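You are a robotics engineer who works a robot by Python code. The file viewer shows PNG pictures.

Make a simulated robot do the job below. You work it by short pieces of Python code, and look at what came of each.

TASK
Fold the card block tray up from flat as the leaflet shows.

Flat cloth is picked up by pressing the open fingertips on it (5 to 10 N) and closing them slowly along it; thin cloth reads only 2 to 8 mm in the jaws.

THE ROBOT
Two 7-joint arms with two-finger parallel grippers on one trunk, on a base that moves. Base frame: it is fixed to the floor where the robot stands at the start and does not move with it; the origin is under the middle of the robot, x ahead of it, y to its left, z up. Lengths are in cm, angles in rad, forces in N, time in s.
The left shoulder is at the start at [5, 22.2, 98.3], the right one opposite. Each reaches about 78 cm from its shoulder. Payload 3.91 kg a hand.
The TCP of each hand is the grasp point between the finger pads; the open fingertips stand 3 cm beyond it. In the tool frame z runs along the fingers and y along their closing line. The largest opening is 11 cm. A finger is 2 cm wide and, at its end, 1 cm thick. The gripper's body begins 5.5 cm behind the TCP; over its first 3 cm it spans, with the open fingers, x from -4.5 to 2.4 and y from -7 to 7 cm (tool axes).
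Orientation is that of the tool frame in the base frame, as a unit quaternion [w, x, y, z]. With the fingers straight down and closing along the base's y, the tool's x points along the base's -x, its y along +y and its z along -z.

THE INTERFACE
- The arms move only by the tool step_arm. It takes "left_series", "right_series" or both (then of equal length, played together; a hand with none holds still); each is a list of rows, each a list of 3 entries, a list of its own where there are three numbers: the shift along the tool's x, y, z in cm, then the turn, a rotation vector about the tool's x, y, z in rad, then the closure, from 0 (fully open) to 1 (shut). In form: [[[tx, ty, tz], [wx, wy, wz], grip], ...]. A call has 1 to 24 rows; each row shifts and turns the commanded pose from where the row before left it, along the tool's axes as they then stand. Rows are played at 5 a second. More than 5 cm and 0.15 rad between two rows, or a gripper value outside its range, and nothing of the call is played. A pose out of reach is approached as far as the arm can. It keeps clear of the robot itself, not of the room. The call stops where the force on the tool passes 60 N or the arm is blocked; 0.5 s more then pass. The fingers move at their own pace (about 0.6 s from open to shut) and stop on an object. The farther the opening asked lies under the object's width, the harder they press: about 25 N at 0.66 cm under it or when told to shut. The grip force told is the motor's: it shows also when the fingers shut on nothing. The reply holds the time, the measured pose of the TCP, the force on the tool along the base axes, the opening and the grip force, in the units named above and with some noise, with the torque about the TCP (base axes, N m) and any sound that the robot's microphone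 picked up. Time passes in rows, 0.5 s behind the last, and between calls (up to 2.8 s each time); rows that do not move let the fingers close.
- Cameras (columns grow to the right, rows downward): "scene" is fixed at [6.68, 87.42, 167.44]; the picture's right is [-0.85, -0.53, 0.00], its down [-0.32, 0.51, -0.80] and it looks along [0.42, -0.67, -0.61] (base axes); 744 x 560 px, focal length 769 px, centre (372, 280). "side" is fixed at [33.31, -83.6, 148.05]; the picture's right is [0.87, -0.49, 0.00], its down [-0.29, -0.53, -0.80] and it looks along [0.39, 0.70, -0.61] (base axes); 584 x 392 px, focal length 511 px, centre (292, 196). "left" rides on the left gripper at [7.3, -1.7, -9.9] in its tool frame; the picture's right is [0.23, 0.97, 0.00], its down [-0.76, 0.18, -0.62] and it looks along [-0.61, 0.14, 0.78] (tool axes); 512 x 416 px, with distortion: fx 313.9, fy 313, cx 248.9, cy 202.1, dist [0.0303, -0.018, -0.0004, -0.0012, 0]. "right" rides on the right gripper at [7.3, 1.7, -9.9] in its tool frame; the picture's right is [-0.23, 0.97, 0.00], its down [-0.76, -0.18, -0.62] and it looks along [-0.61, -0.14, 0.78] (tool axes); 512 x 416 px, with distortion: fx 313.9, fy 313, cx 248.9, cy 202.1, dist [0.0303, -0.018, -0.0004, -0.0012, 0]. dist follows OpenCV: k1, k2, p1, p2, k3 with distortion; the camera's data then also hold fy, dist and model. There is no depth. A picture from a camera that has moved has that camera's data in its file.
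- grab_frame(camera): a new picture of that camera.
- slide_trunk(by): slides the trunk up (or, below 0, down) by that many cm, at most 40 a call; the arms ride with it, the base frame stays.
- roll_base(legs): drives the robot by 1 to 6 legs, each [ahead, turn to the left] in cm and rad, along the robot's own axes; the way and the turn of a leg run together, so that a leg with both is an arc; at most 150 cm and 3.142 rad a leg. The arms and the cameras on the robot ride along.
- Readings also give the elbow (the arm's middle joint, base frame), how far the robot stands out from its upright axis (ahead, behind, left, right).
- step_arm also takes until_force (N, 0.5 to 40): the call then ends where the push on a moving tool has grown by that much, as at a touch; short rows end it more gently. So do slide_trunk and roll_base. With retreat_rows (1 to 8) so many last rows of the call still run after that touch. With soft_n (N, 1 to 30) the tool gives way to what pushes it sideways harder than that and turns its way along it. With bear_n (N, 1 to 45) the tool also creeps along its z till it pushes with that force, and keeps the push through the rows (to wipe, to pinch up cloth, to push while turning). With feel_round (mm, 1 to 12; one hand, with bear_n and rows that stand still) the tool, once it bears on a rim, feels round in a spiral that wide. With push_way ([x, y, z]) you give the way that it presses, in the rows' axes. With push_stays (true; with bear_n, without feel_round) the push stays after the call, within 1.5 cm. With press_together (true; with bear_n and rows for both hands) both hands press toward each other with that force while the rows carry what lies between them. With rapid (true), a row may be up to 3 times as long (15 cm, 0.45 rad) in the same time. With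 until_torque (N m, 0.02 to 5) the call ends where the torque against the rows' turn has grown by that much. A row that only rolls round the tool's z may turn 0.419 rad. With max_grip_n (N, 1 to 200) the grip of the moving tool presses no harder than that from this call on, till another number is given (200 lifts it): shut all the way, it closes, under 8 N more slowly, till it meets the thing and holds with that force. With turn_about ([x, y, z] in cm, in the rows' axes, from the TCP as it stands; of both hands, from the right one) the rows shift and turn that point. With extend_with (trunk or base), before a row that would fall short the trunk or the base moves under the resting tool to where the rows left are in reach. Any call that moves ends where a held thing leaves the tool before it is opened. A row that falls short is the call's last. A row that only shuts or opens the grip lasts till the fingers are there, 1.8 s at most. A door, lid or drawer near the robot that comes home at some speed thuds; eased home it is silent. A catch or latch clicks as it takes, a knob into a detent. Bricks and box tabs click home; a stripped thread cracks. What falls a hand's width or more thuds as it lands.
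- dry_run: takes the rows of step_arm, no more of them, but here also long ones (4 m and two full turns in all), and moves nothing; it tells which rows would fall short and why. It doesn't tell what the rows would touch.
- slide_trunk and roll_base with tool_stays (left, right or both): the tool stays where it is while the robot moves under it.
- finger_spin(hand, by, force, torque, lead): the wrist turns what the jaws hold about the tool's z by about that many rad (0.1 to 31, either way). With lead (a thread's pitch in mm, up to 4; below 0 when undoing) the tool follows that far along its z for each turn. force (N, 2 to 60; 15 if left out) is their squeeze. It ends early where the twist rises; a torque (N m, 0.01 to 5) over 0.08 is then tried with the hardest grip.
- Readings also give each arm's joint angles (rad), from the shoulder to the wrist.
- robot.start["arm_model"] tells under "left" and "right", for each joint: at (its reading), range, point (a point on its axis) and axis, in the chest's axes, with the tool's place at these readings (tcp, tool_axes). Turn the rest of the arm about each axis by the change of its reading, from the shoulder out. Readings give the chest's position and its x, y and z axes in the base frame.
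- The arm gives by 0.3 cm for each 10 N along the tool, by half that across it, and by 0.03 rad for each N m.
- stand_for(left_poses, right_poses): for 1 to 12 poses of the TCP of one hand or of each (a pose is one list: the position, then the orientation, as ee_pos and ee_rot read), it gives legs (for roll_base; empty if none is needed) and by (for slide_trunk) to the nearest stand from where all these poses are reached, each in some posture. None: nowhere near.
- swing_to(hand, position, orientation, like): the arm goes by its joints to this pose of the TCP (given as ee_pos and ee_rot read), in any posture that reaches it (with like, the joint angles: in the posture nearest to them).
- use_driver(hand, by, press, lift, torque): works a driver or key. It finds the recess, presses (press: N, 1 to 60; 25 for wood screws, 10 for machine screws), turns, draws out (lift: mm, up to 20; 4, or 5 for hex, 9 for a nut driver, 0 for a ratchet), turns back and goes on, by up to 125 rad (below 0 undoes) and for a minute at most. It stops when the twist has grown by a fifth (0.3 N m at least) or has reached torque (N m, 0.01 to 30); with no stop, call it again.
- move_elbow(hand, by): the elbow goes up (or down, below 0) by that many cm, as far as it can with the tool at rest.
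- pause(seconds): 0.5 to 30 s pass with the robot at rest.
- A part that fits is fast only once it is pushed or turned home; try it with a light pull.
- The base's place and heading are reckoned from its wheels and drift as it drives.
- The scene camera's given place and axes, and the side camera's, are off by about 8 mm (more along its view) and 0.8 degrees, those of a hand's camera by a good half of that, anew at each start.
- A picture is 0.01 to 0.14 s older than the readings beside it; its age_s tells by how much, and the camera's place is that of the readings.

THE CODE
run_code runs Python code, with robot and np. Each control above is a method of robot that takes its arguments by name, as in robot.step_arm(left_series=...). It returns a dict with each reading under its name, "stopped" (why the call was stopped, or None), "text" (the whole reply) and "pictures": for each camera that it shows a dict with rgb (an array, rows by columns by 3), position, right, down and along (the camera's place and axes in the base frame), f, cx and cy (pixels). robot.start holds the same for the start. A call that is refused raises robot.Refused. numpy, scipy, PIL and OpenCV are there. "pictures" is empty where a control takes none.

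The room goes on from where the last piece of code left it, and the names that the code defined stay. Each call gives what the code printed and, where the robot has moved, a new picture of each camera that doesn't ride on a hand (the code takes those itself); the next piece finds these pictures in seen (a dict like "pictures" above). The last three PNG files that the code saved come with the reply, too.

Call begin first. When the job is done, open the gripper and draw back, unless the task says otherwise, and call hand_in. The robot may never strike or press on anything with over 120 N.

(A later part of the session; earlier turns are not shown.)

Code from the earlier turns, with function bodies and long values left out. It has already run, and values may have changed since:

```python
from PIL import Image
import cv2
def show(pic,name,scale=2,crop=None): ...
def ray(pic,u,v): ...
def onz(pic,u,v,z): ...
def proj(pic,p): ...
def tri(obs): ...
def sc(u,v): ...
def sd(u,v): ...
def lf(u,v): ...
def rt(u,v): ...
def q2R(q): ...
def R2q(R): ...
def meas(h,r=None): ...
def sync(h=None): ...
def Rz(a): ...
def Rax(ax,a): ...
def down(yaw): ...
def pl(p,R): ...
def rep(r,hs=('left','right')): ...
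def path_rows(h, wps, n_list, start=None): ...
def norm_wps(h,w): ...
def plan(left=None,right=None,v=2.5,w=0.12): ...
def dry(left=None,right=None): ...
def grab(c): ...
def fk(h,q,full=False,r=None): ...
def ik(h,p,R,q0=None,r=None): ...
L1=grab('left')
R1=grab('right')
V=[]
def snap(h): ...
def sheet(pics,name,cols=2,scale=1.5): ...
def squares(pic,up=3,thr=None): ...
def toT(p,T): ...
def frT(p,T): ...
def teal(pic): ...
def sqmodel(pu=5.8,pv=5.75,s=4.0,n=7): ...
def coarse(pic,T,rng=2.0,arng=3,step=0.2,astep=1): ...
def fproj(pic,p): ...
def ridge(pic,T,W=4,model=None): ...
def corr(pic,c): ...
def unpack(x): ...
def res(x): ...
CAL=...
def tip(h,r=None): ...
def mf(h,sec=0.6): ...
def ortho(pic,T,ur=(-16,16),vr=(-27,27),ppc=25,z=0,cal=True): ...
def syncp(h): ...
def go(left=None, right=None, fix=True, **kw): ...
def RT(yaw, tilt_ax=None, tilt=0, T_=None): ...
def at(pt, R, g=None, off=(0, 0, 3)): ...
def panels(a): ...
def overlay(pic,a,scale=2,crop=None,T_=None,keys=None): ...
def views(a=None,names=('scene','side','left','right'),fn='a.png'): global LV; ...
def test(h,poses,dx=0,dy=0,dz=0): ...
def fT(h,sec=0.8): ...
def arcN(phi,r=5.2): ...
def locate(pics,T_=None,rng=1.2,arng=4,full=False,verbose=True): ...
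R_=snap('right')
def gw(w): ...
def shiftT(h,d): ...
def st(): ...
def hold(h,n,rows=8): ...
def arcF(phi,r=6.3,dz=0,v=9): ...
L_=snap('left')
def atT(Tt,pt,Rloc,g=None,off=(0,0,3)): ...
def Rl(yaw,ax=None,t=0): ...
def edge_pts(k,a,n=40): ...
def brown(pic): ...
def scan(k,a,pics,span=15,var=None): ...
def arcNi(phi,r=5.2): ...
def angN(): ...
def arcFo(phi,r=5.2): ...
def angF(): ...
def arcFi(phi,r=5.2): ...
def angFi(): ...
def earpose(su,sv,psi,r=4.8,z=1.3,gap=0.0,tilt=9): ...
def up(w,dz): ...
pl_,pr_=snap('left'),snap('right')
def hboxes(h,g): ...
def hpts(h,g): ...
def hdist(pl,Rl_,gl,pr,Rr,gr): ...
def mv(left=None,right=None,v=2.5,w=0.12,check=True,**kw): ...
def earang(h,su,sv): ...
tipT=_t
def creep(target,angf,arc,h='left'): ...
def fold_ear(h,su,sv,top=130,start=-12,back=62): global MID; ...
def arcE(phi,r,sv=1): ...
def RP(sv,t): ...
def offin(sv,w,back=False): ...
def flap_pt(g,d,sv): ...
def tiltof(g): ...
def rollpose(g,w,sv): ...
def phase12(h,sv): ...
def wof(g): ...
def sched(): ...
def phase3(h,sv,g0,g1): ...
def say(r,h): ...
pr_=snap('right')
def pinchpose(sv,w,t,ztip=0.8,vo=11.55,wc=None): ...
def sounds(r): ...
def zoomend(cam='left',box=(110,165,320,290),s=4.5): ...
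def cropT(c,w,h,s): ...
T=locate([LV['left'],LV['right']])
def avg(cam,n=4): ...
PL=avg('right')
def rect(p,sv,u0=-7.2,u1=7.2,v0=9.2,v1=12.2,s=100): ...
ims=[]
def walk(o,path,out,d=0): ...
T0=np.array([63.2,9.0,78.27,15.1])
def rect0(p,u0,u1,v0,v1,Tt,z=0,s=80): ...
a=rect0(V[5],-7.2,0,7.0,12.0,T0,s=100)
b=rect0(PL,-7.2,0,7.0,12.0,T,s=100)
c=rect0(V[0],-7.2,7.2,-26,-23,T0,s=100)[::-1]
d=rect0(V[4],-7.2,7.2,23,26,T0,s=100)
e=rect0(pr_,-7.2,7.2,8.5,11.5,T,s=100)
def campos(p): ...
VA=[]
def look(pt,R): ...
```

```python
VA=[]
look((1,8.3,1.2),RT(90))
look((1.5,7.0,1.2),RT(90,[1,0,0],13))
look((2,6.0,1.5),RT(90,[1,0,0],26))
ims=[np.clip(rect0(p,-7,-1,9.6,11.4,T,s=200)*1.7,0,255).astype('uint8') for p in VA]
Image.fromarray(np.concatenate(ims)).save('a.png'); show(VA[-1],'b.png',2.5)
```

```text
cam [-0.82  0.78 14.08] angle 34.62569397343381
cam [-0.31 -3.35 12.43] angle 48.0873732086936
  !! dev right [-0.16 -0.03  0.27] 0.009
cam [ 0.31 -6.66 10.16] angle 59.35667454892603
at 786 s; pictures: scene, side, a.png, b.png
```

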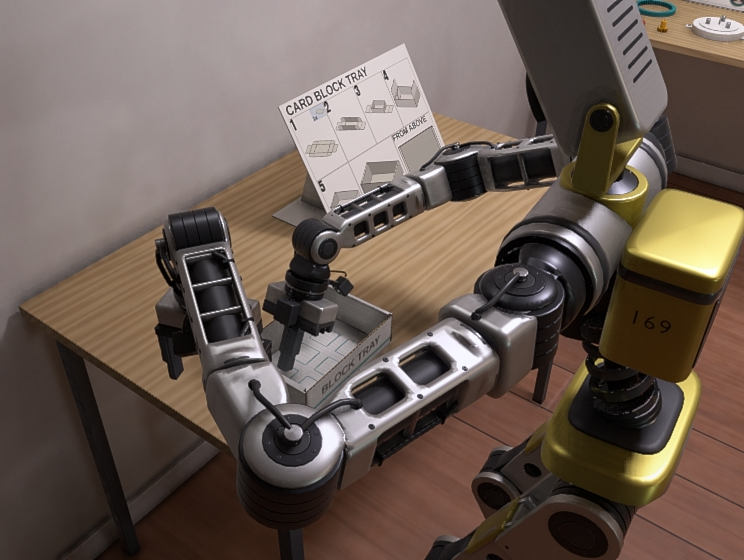

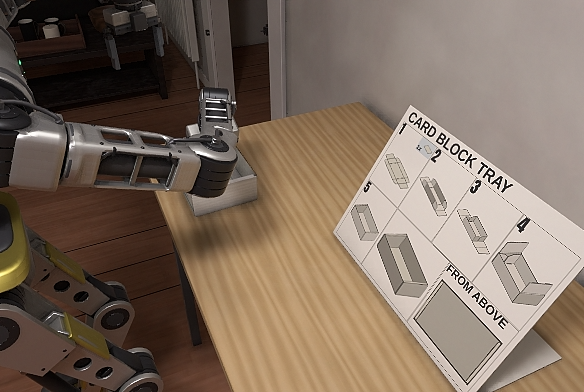

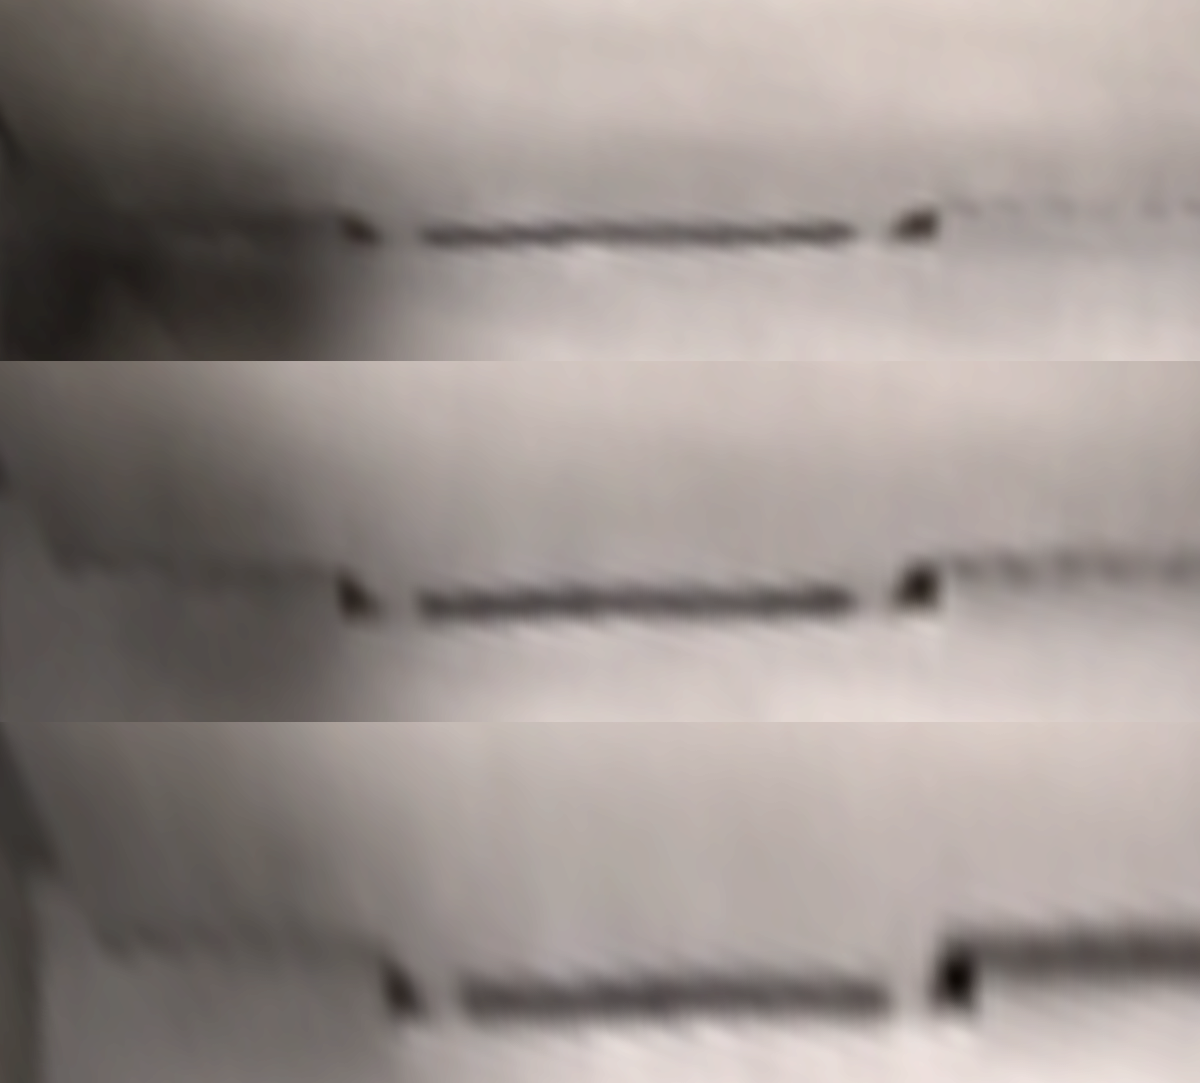

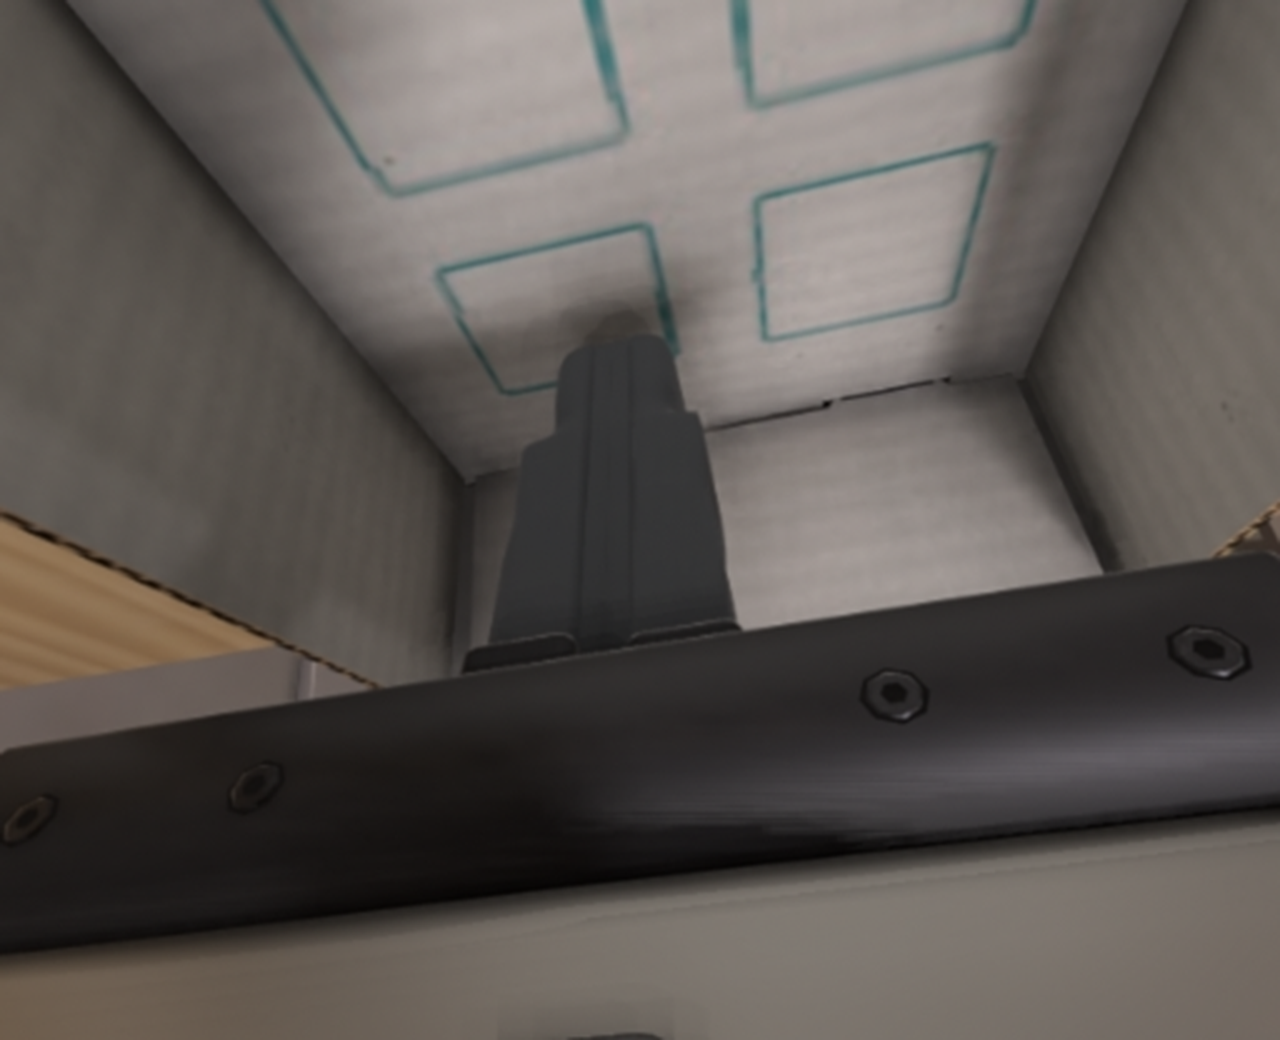

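```python
mv(right=at((2,3.5,1.8),RT(90,[1,0,0],26),1.0),v=1.5,until_force=3,quiet=True)
RL_=RT(-90,[-1,0,0],0)
go(left=[at((0,18,14),RL_,1.0),at((0,10.9,9),RL_,1.0)])
robot.pause(seconds=0.5)
q0=avg('right',6)
r=mv(left=at((0,10.9,5.8),RL_,1.0),v=0.25,until_force=3)
print(tipT('left'))
q1=avg('right',6)
show(q1,'b.png',2)
```

```text
LOG 794.5 ['heard: click, click', "stopped in row 12 (left hand): the force on the tool changed by as much as was asked; the commanded pose now lies on the row's line, as far along as the tool got"]
t 794.5 stop=stopped in row 12 (left hand): the force on the tool changed by as much as was asked; the commanded pose now lies on the row's line, as far along as the tool got
  l p[64.4  23.06 87.58] F[-0.2 -0.2  0. ] M[ 0.01 -0.03 -0.05] w0.00 gf15.1
  >> left joints allow a turn about the tool's z of: [2.269, -3.665]
  >> heard: click, click
  >> stopped in row 12 (left hand): the force on the tool changed by as much as was asked; the commanded pose now lies on the row's line, as far along as the tool got
[-0.05 10.68  6.31]
at 795 s; pictures: scene, side, b.png
```

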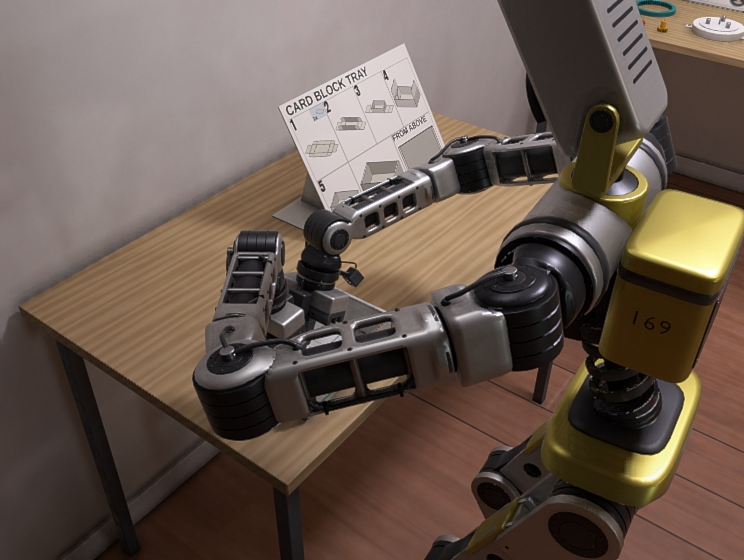

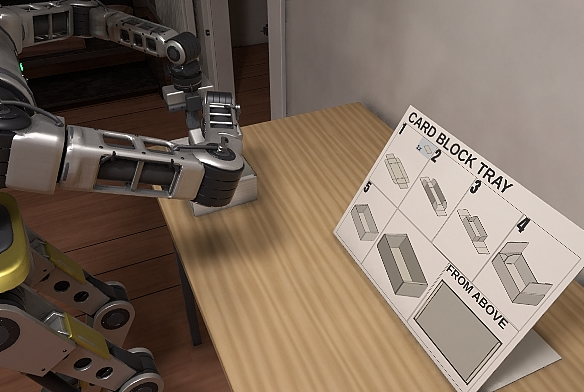

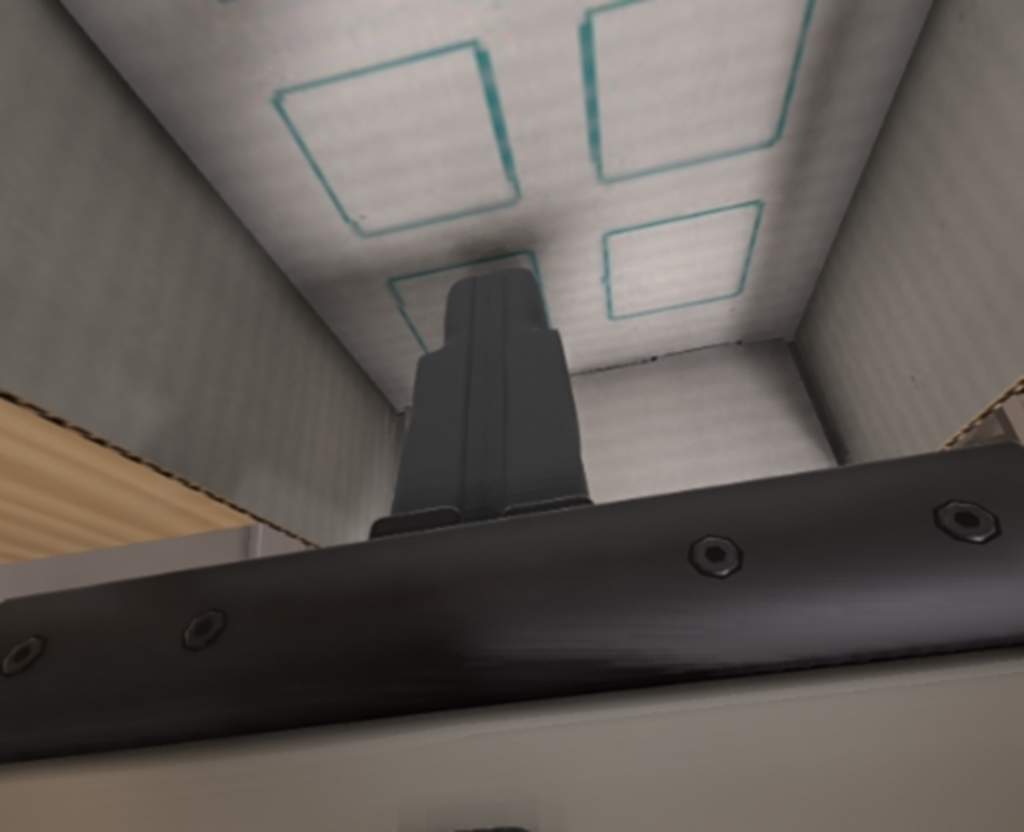

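```python
r=mv(left=at((0,10.9,5.7),RL_,1.0),v=0.1,until_force=6); print(tipT('left'))
q2=avg('right',6)
r=mv(left=at((0,10.9,9),RL_,1.0),v=0.7); robot.pause(seconds=1)
q3=avg('right',6)
ims=[np.clip(rect0(p,-7.5,0,9.6,11.2,T,s=180)*1.7,0,255).astype('uint8') for p in (q0,q1,q2,q3)]
Image.fromarray(np.concatenate(ims)).save('a.png')
```

```text
LOG 795.9 ["stopped in row 4 (left hand): the force on the tool changed by as much as was asked; the commanded pose now lies on the row's line, as far along as the tool got"]
t 795.9 stop=stopped in row 4 (left hand): the force on the tool changed by as much as was asked; the commanded pose now lies on the row's line, as far along as the tool got
  l p[64.42 23.07 87.58] F[0.4 0.4 0.2] M[-0.01  0.   -0.01] w0.00 gf15.4
  >> left joints allow a turn about the tool's z of: [2.269, -3.665]
  >> stopped in row 4 (left hand): the force on the tool changed by as much as was asked; the commanded pose now lies on the row's line, as far along as the tool got
[-0.04 10.69  6.31]
t 797.3 stop=None
  l p[64.43 23.44 90.39] F[0.2 0.8 0. ] M[-0.01  0.02  0.01] w0.00 gf15.1
  >> left joints allow a turn about the tool's z of: [2.269, -3.665]
at 798 s; pictures: scene, side, a.png
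```

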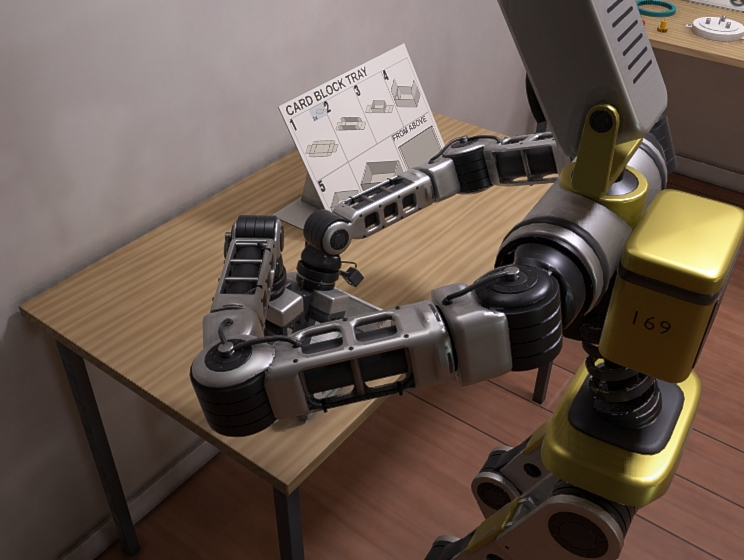

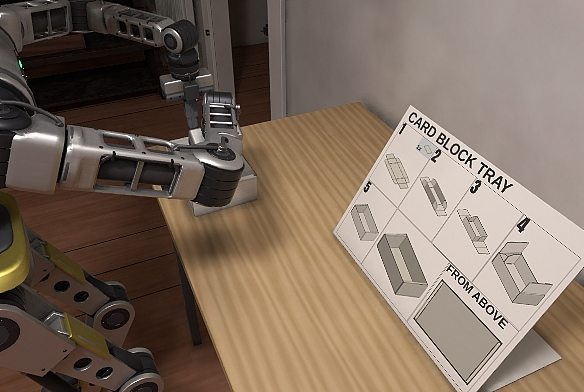

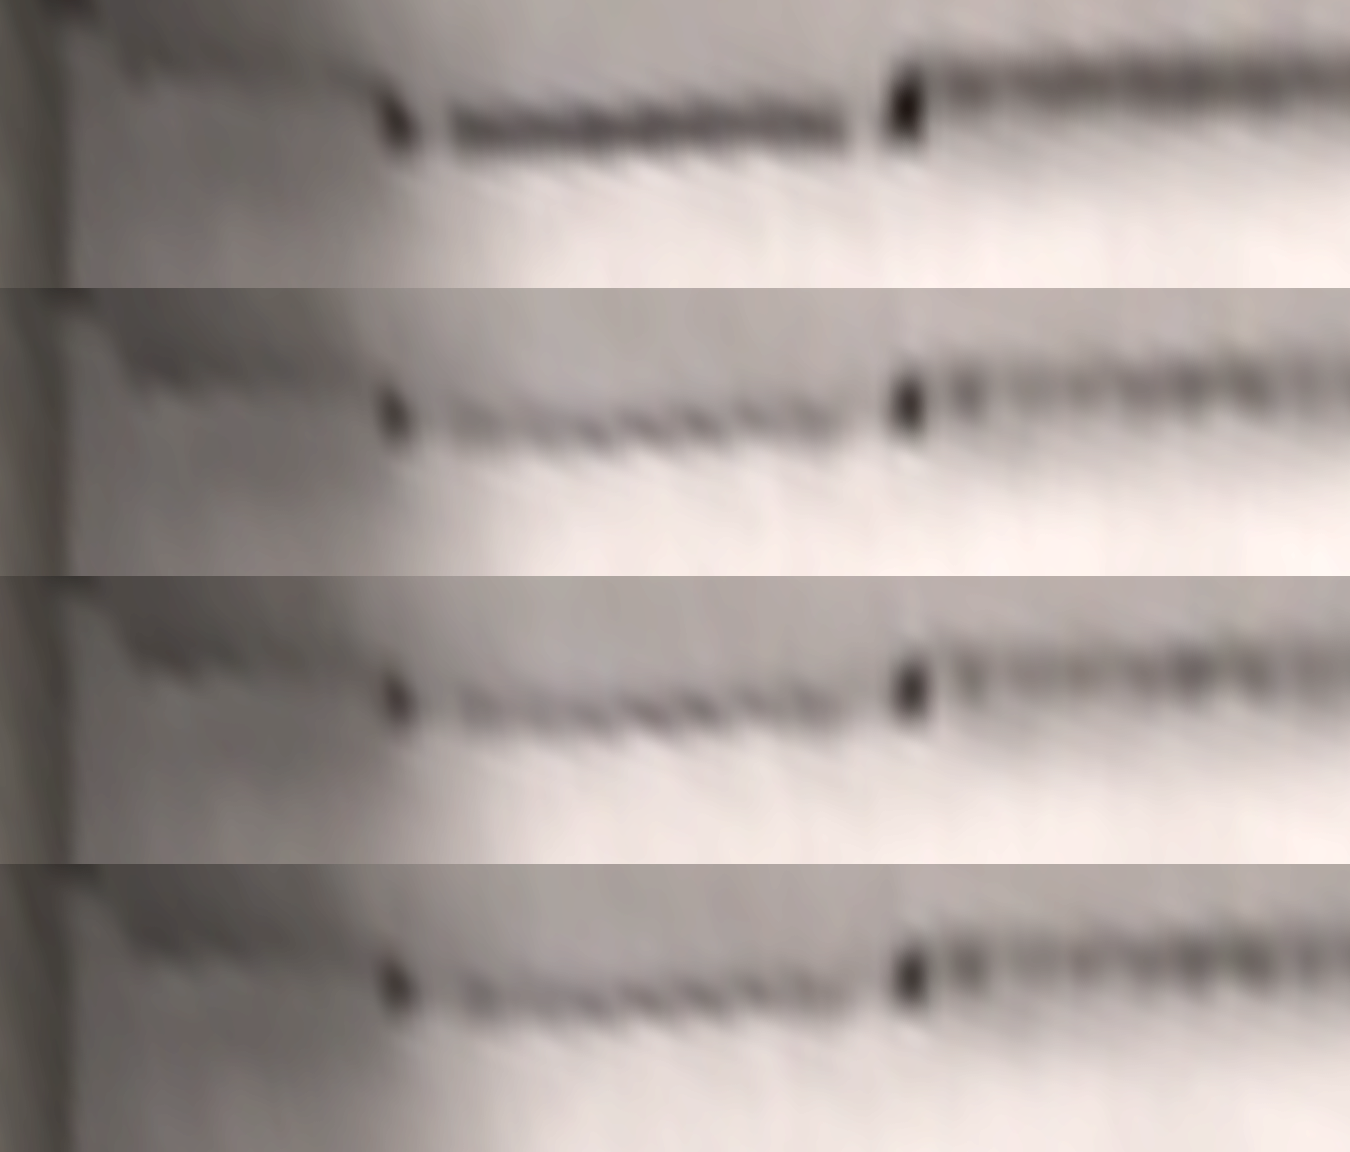

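```python
go(left=[at((0,16,14),RL_,1.0),(np.array([58,40,102.]),down(-75),1.0)])
mv(right=[at((2,2,10),RT(90,[1,0,0],26),1.0)],v=1.5,until_force=3,quiet=True)
go(right=at((0,-10.9,11),RT(90),1.0))
go(right=at((0,-10.9,8.2),RT(90),1.0))
print(tipT('right'))
r=mv(right=at((0,-10.9,5.8),RT(90),1.0),v=0.2,until_force=3)
print(tipT('right'))
```

```text
!! dev right [-0.45 -0.48  0.32] 0.01
  !! dev right [0.07 0.31 0.01] 0.01
[ -0.09 -10.91   8.23]
   LOG 810.6 ["stopped in row 9 (right hand): the force on the tool changed by as much as was asked; the commanded pose now lies on the row's line, as far along as the tool got"]
t 810.6 stop=stopped in row 9 (right hand): the force on the tool changed by as much as was asked; the commanded pose now lies on the row's line, as far along as the tool got
  r p[63.28  1.34 87.86] F[-0.4  0.2  0.4] M[-0.01  0.   -0.02] w0.00 gf17.9
  >> right joints allow a turn about the tool's z of: [3.316, -2.793]
  >> stopped in row 9 (right hand): the force on the tool changed by as much as was asked; the commanded pose now lies on the row's line, as far along as the tool got
[  0.18 -11.09   6.59]
at 811 s; pictures: scene, side
```

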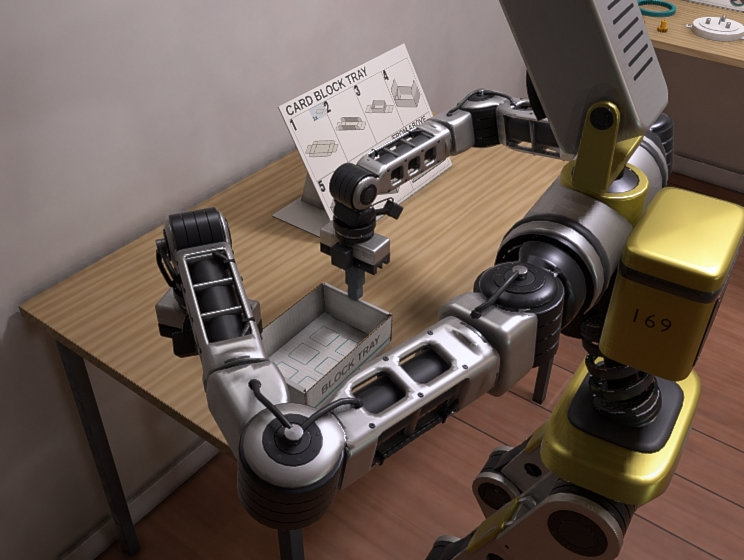

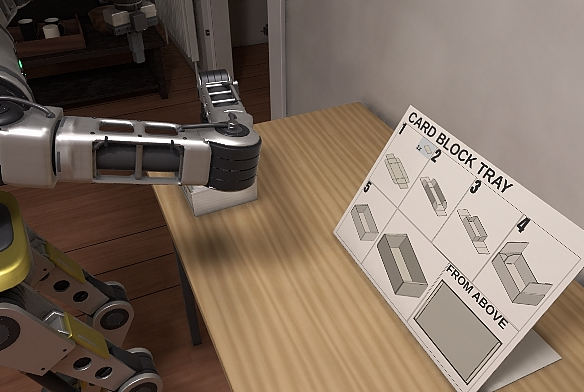

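```python
r=mv(right=shiftT('right',(0,0,-0.8)),v=0.1,until_force=8)
print(tipT('right'))
show(avg('right'),'b.png',2.5)
```

```text
LOG 812.3 ["stopped in row 6 (right hand): the force on the tool changed by as much as was asked; the commanded pose now lies on the row's line, as far along as the tool got"]
t 812.3 stop=stopped in row 6 (right hand): the force on the tool changed by as much as was asked; the commanded pose now lies on the row's line, as far along as the tool got
  r p[63.13  1.4  87.83] F[0.7 0.3 1. ] M[-0.01  0.   -0.01] w0.00 gf17.8
  >> right joints allow a turn about the tool's z of: [3.316, -2.793]
  >> stopped in row 6 (right hand): the force on the tool changed by as much as was asked; the commanded pose now lies on the row's line, as far along as the tool got
[  0.03 -11.04   6.56]
at 812 s; pictures: scene, side, b.png
```

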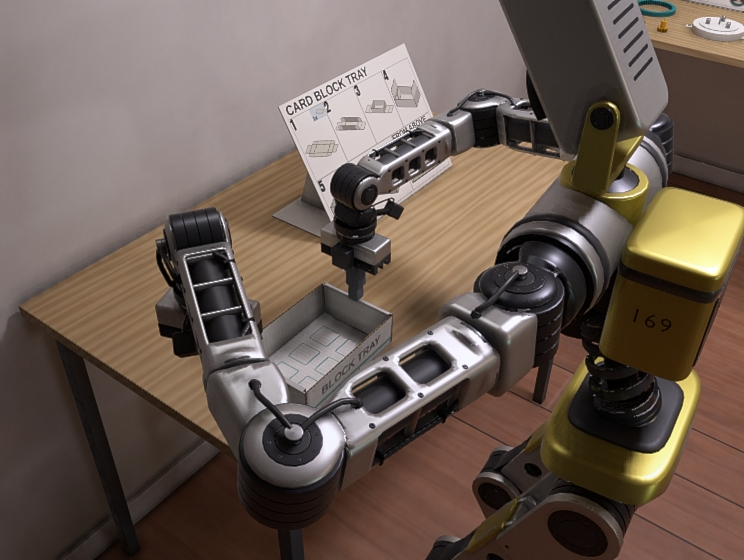

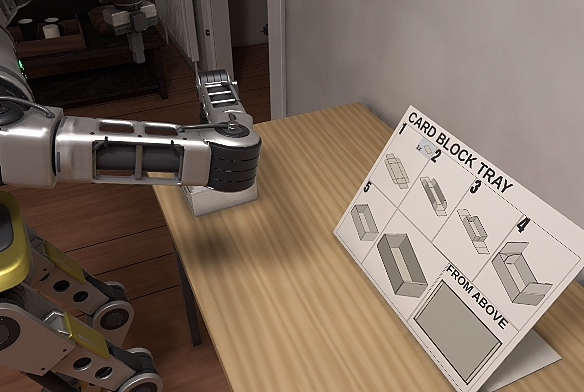

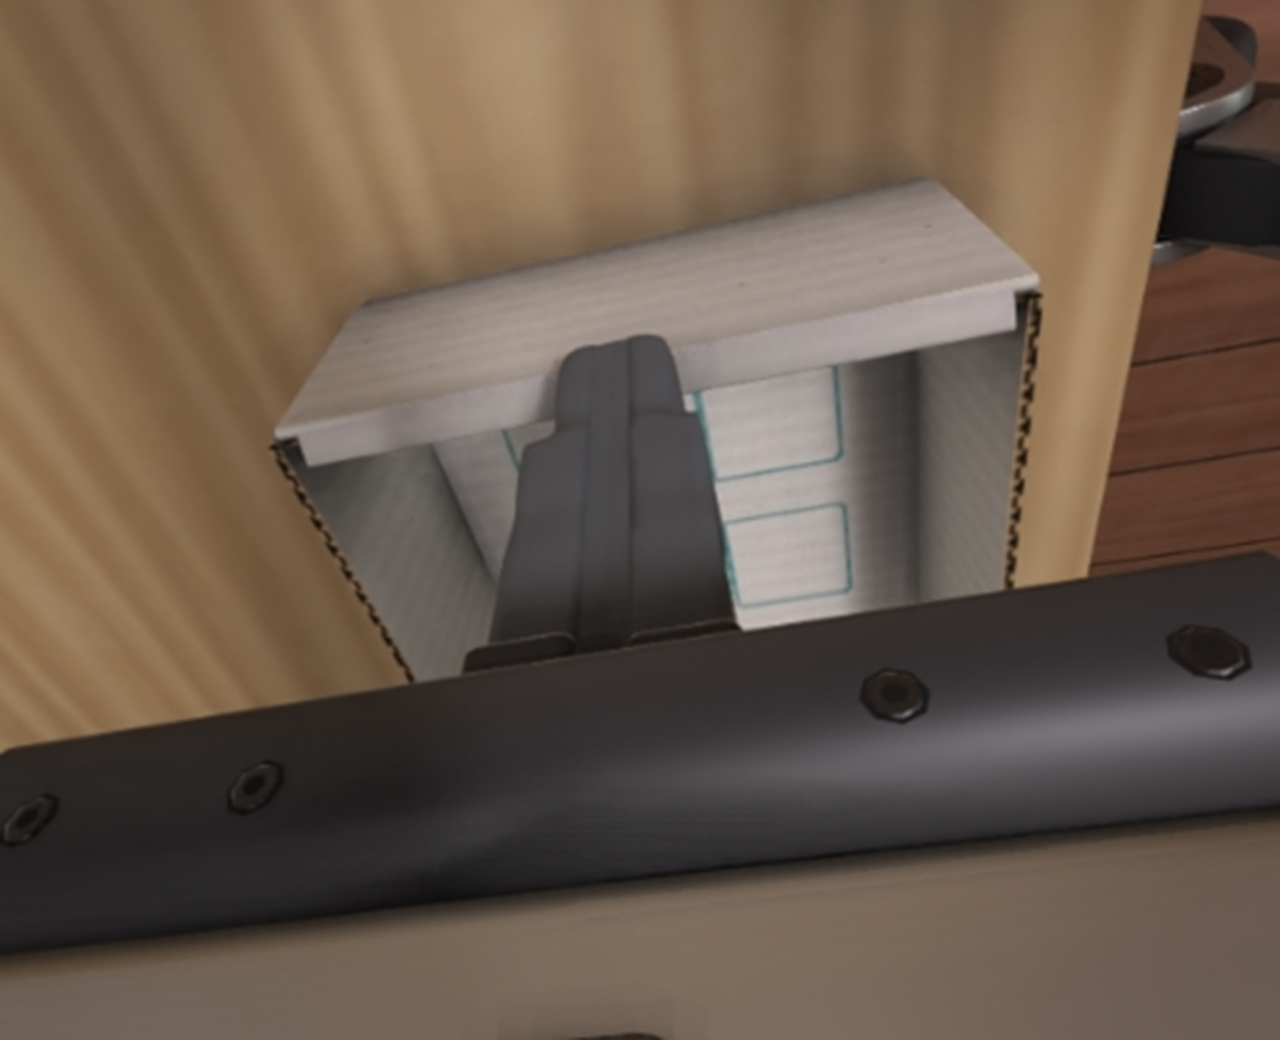

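```python
mv(right=shiftT('right',(0,0,6)),v=1.0,quiet=True)
go(right=[at((0,-7.5,13),RT(0),1.0),at((0,-7.5,13),RT(-88),1.0)])
go(right=at((-1,-8.0,9),RT(-88),1.0))
VB=[]
def look2(pt,R):
    mv(right=at(pt,R,1.0),v=1.5,until_force=3,quiet=True); robot.pause(seconds=0.5)
    p=avg('right',6); VB.append(p); c=campos(p); print('cam',c,'angle',np.degrees(np.arctan2(10.5+c[1],c[2])))
look2((-1,-8.0,1.3),RT(-88))
for t,pt in ((13,(-1.5,-7,1.3)),(26,(-2,-6,1.6))):
    try: look2(pt,RT(-88,[-1,0,0],t))
    except RuntimeError as e: print(e); break
ims=[np.clip(rect0(p,1,7,-11.4,-9.6,T,s=200)[::-1,::-1]*1.7,0,255).astype('uint8') for p in VB]
Image.fromarray(np.concatenate(ims)).save('a.png'); show(VB[-1],'b.png',2.5)
```

```text
cam [ 0.23 -0.52 14.47] angle 34.59079572029842
cam [-0.14  3.17 12.24] angle 48.16560581112214
cam [-0.54  6.41  9.86] angle 59.75726602712769
at 829 s; pictures: scene, side, a.png, b.png
```

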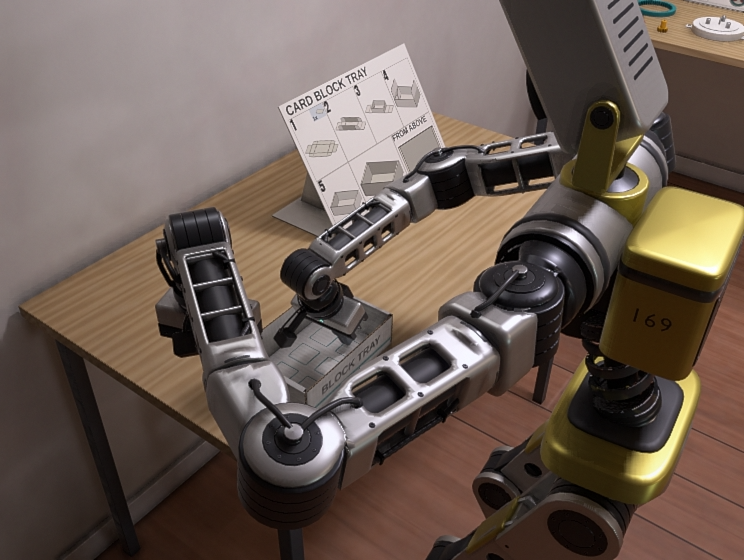

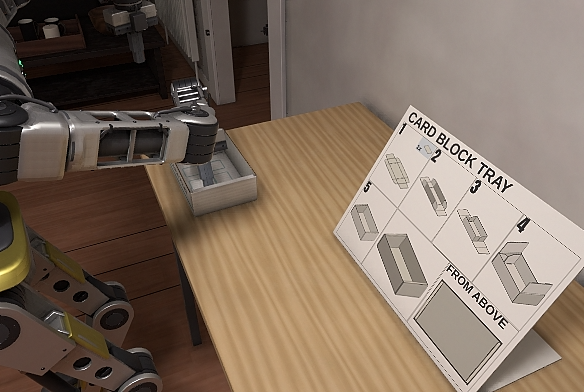

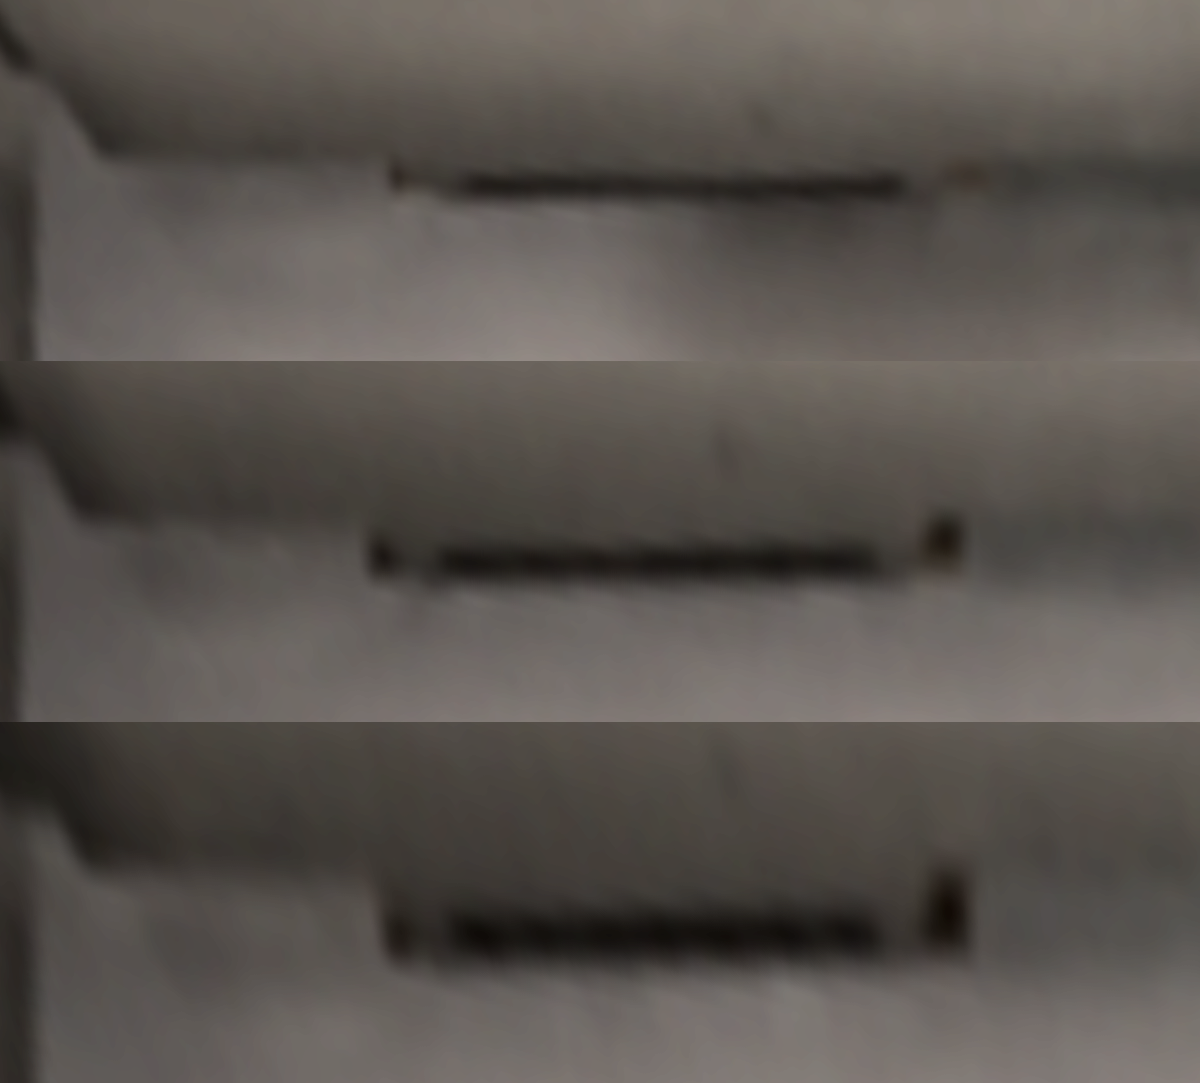

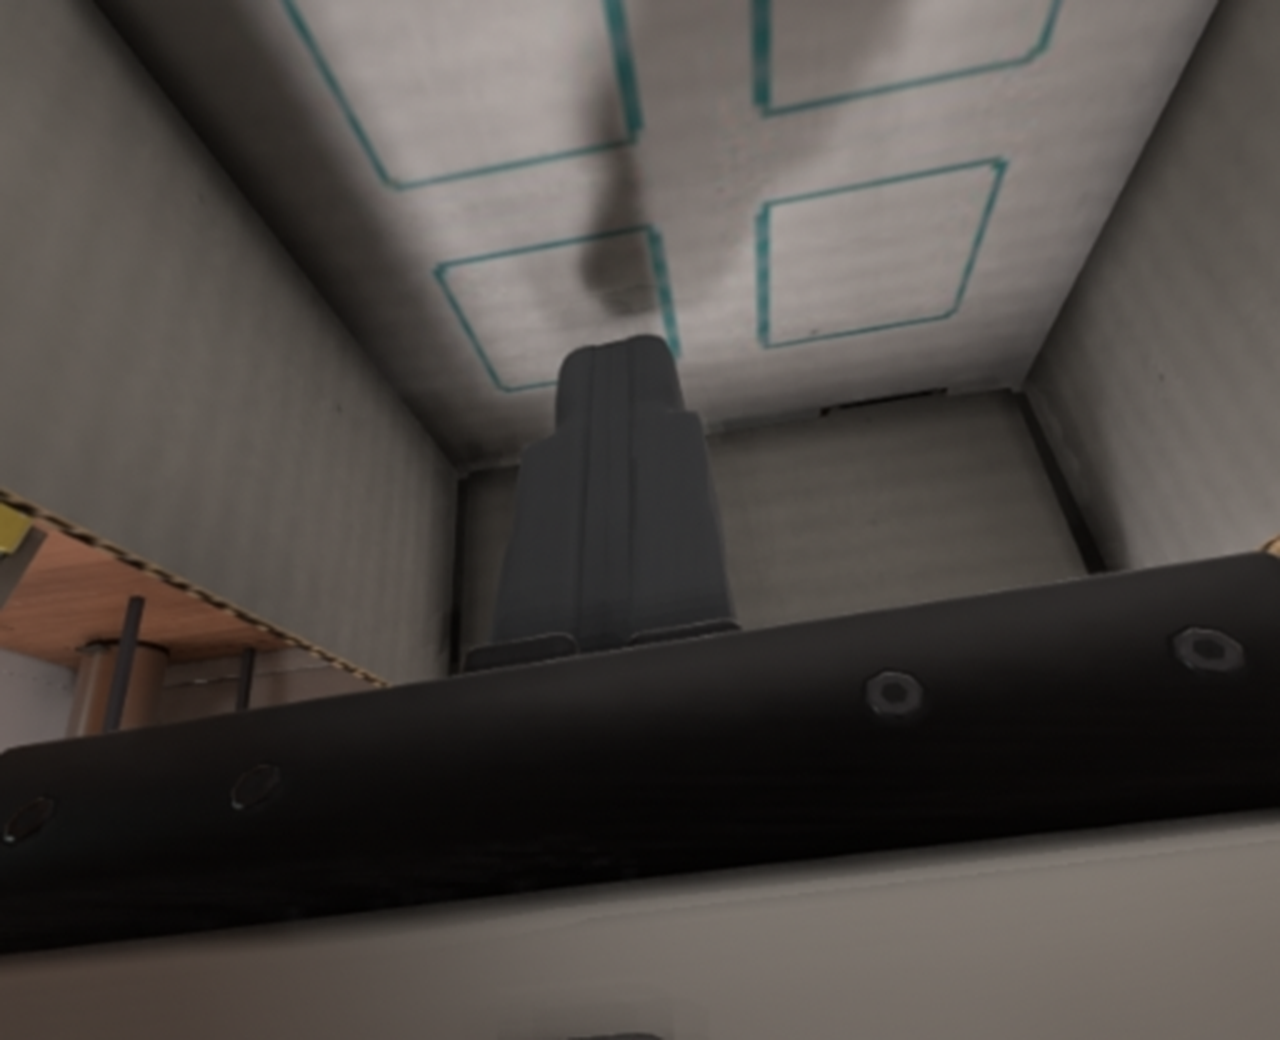

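```python
Rr=RT(-88,[-1,0,0],8)
mv(right=[at((-1,-6.5,2),Rr,1.0),at((0,-7,9),Rr,1.0)],v=1.5,until_force=3,quiet=True)
go(right=at((0,-10.3,8.0),Rr,1.0)); print(tipT('right'))
r=mv(right=shiftT('right',(0,0,-2.2)),v=0.2,until_force=5)
print(tipT('right'))
show(avg('right'),'b.png',2.5)
```

```text
[ -0.06 -10.13   8.16]
   LOG 837.5 ["stopped in row 11 (right hand): the force on the tool changed by as much as was asked; the commanded pose now lies on the row's line, as far along as the tool got"]
t 837.5 stop=stopped in row 11 (right hand): the force on the tool changed by as much as was asked; the commanded pose now lies on the row's line, as far along as the tool got
  r p[63.26  2.65 87.7 ] F[ 0.1 -1.   1.6] M[ 0.03  0.01 -0.03] w0.00 gf18.1
  >> right joints allow a turn about the tool's z of: [0.175, -5.934]
  >> stopped in row 11 (right hand): the force on the tool changed by as much as was asked; the commanded pose now lies on the row's line, as far along as the tool got
[  0.06 -10.17   6.46]
at 837 s; pictures: scene, side, b.png
```

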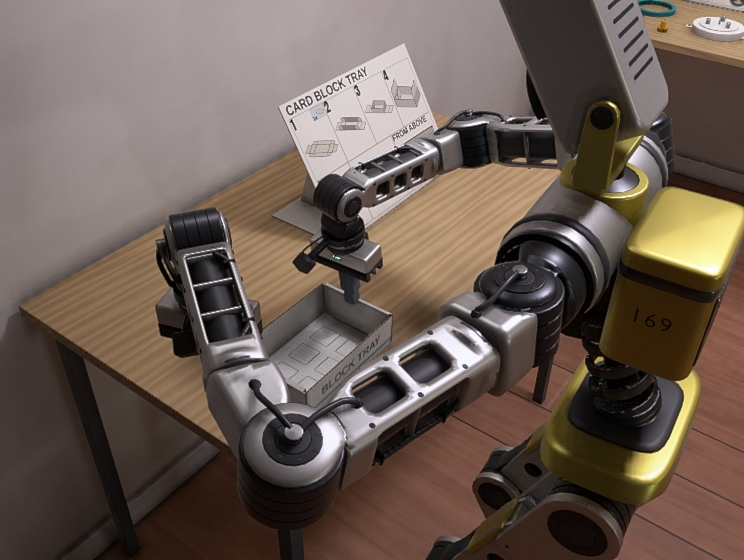

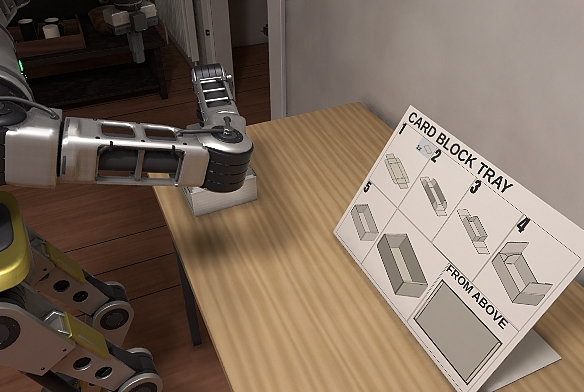

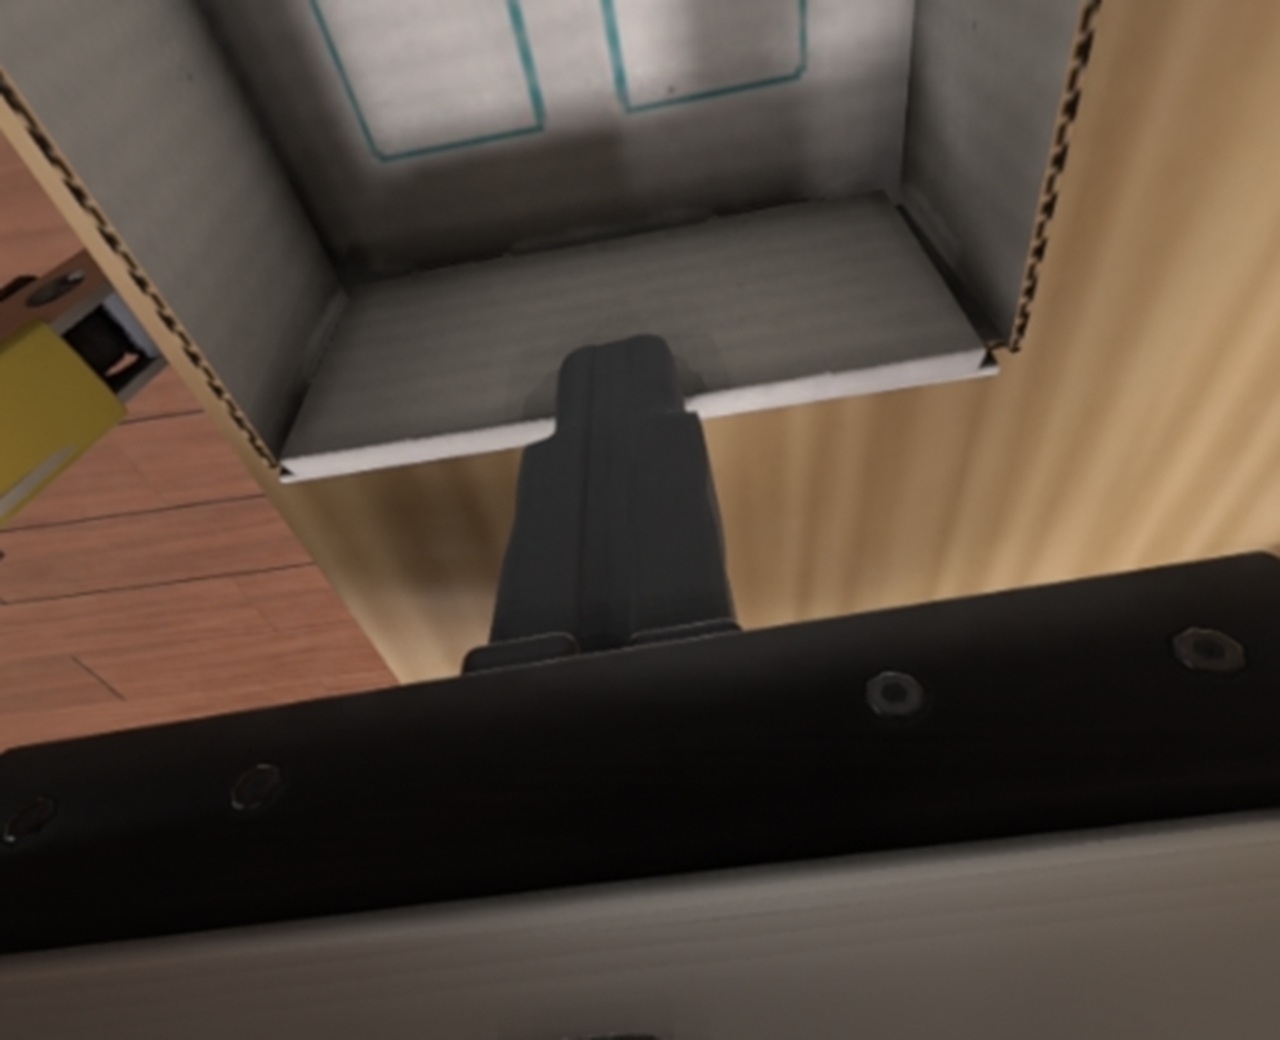

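```python
mv(right=shiftT('right',(0,0,6)),v=1.0,quiet=True)
Rs=RT(0,[0,-1,0],35)
go(right=[at((-3,-11,14),RT(-30),0.0),at((-11,-12.6,12),Rs,0.0)])
mv(right=at((-10.5,-12.6,5),Rs,0.0),v=1.0,until_force=3,quiet=True); robot.pause(seconds=0.5)
sR=avg('right',6); print(campos(sR))
mv(right=at((-11,-12.6,7),Rs,0.0),v=1.5,until_force=3,quiet=True)
go(right=at((-11.5,9.2,7),Rs,0.0))
mv(right=at((-10.5,9.2,5),Rs,0.0),v=1.0,until_force=3,quiet=True); robot.pause(seconds=0.5)
sL=avg('right',6); print(campos(sL))
def rectU(p,u,v0,v1,z0,z1,s=100):
    pc=corr(p,CAL[p['cam']]);vs=np.arange(v0,v1,np.sign(v1-v0)/s);zs=np.arange(z1,z0,-1/s)
    Vv,Z=np.meshgrid(vs,zs);uv=fproj(pc,frT(np.c_[np.full(Z.size,u),Vv.ravel(),Z.ravel()],T))
    return cv2.remap(p['rgb'],uv[:,0].reshape(Z.shape).astype('f'),uv[:,1].reshape(Z.shape).astype('f'),cv2.INTER_CUBIC)
Image.fromarray(np.concatenate([rectU(sL,-7.3,13,8,-1,9,130),rectU(sR,-7.3,-13,-8,-1,9,130)],1)).save('a.png')
sheet([sL,sR],'b.png',2,1.5)
```

```text
[-24.02 -10.83  11.17]
[-24.23  10.73  11.26]
at 852 s; pictures: scene, side, a.png, b.png
```

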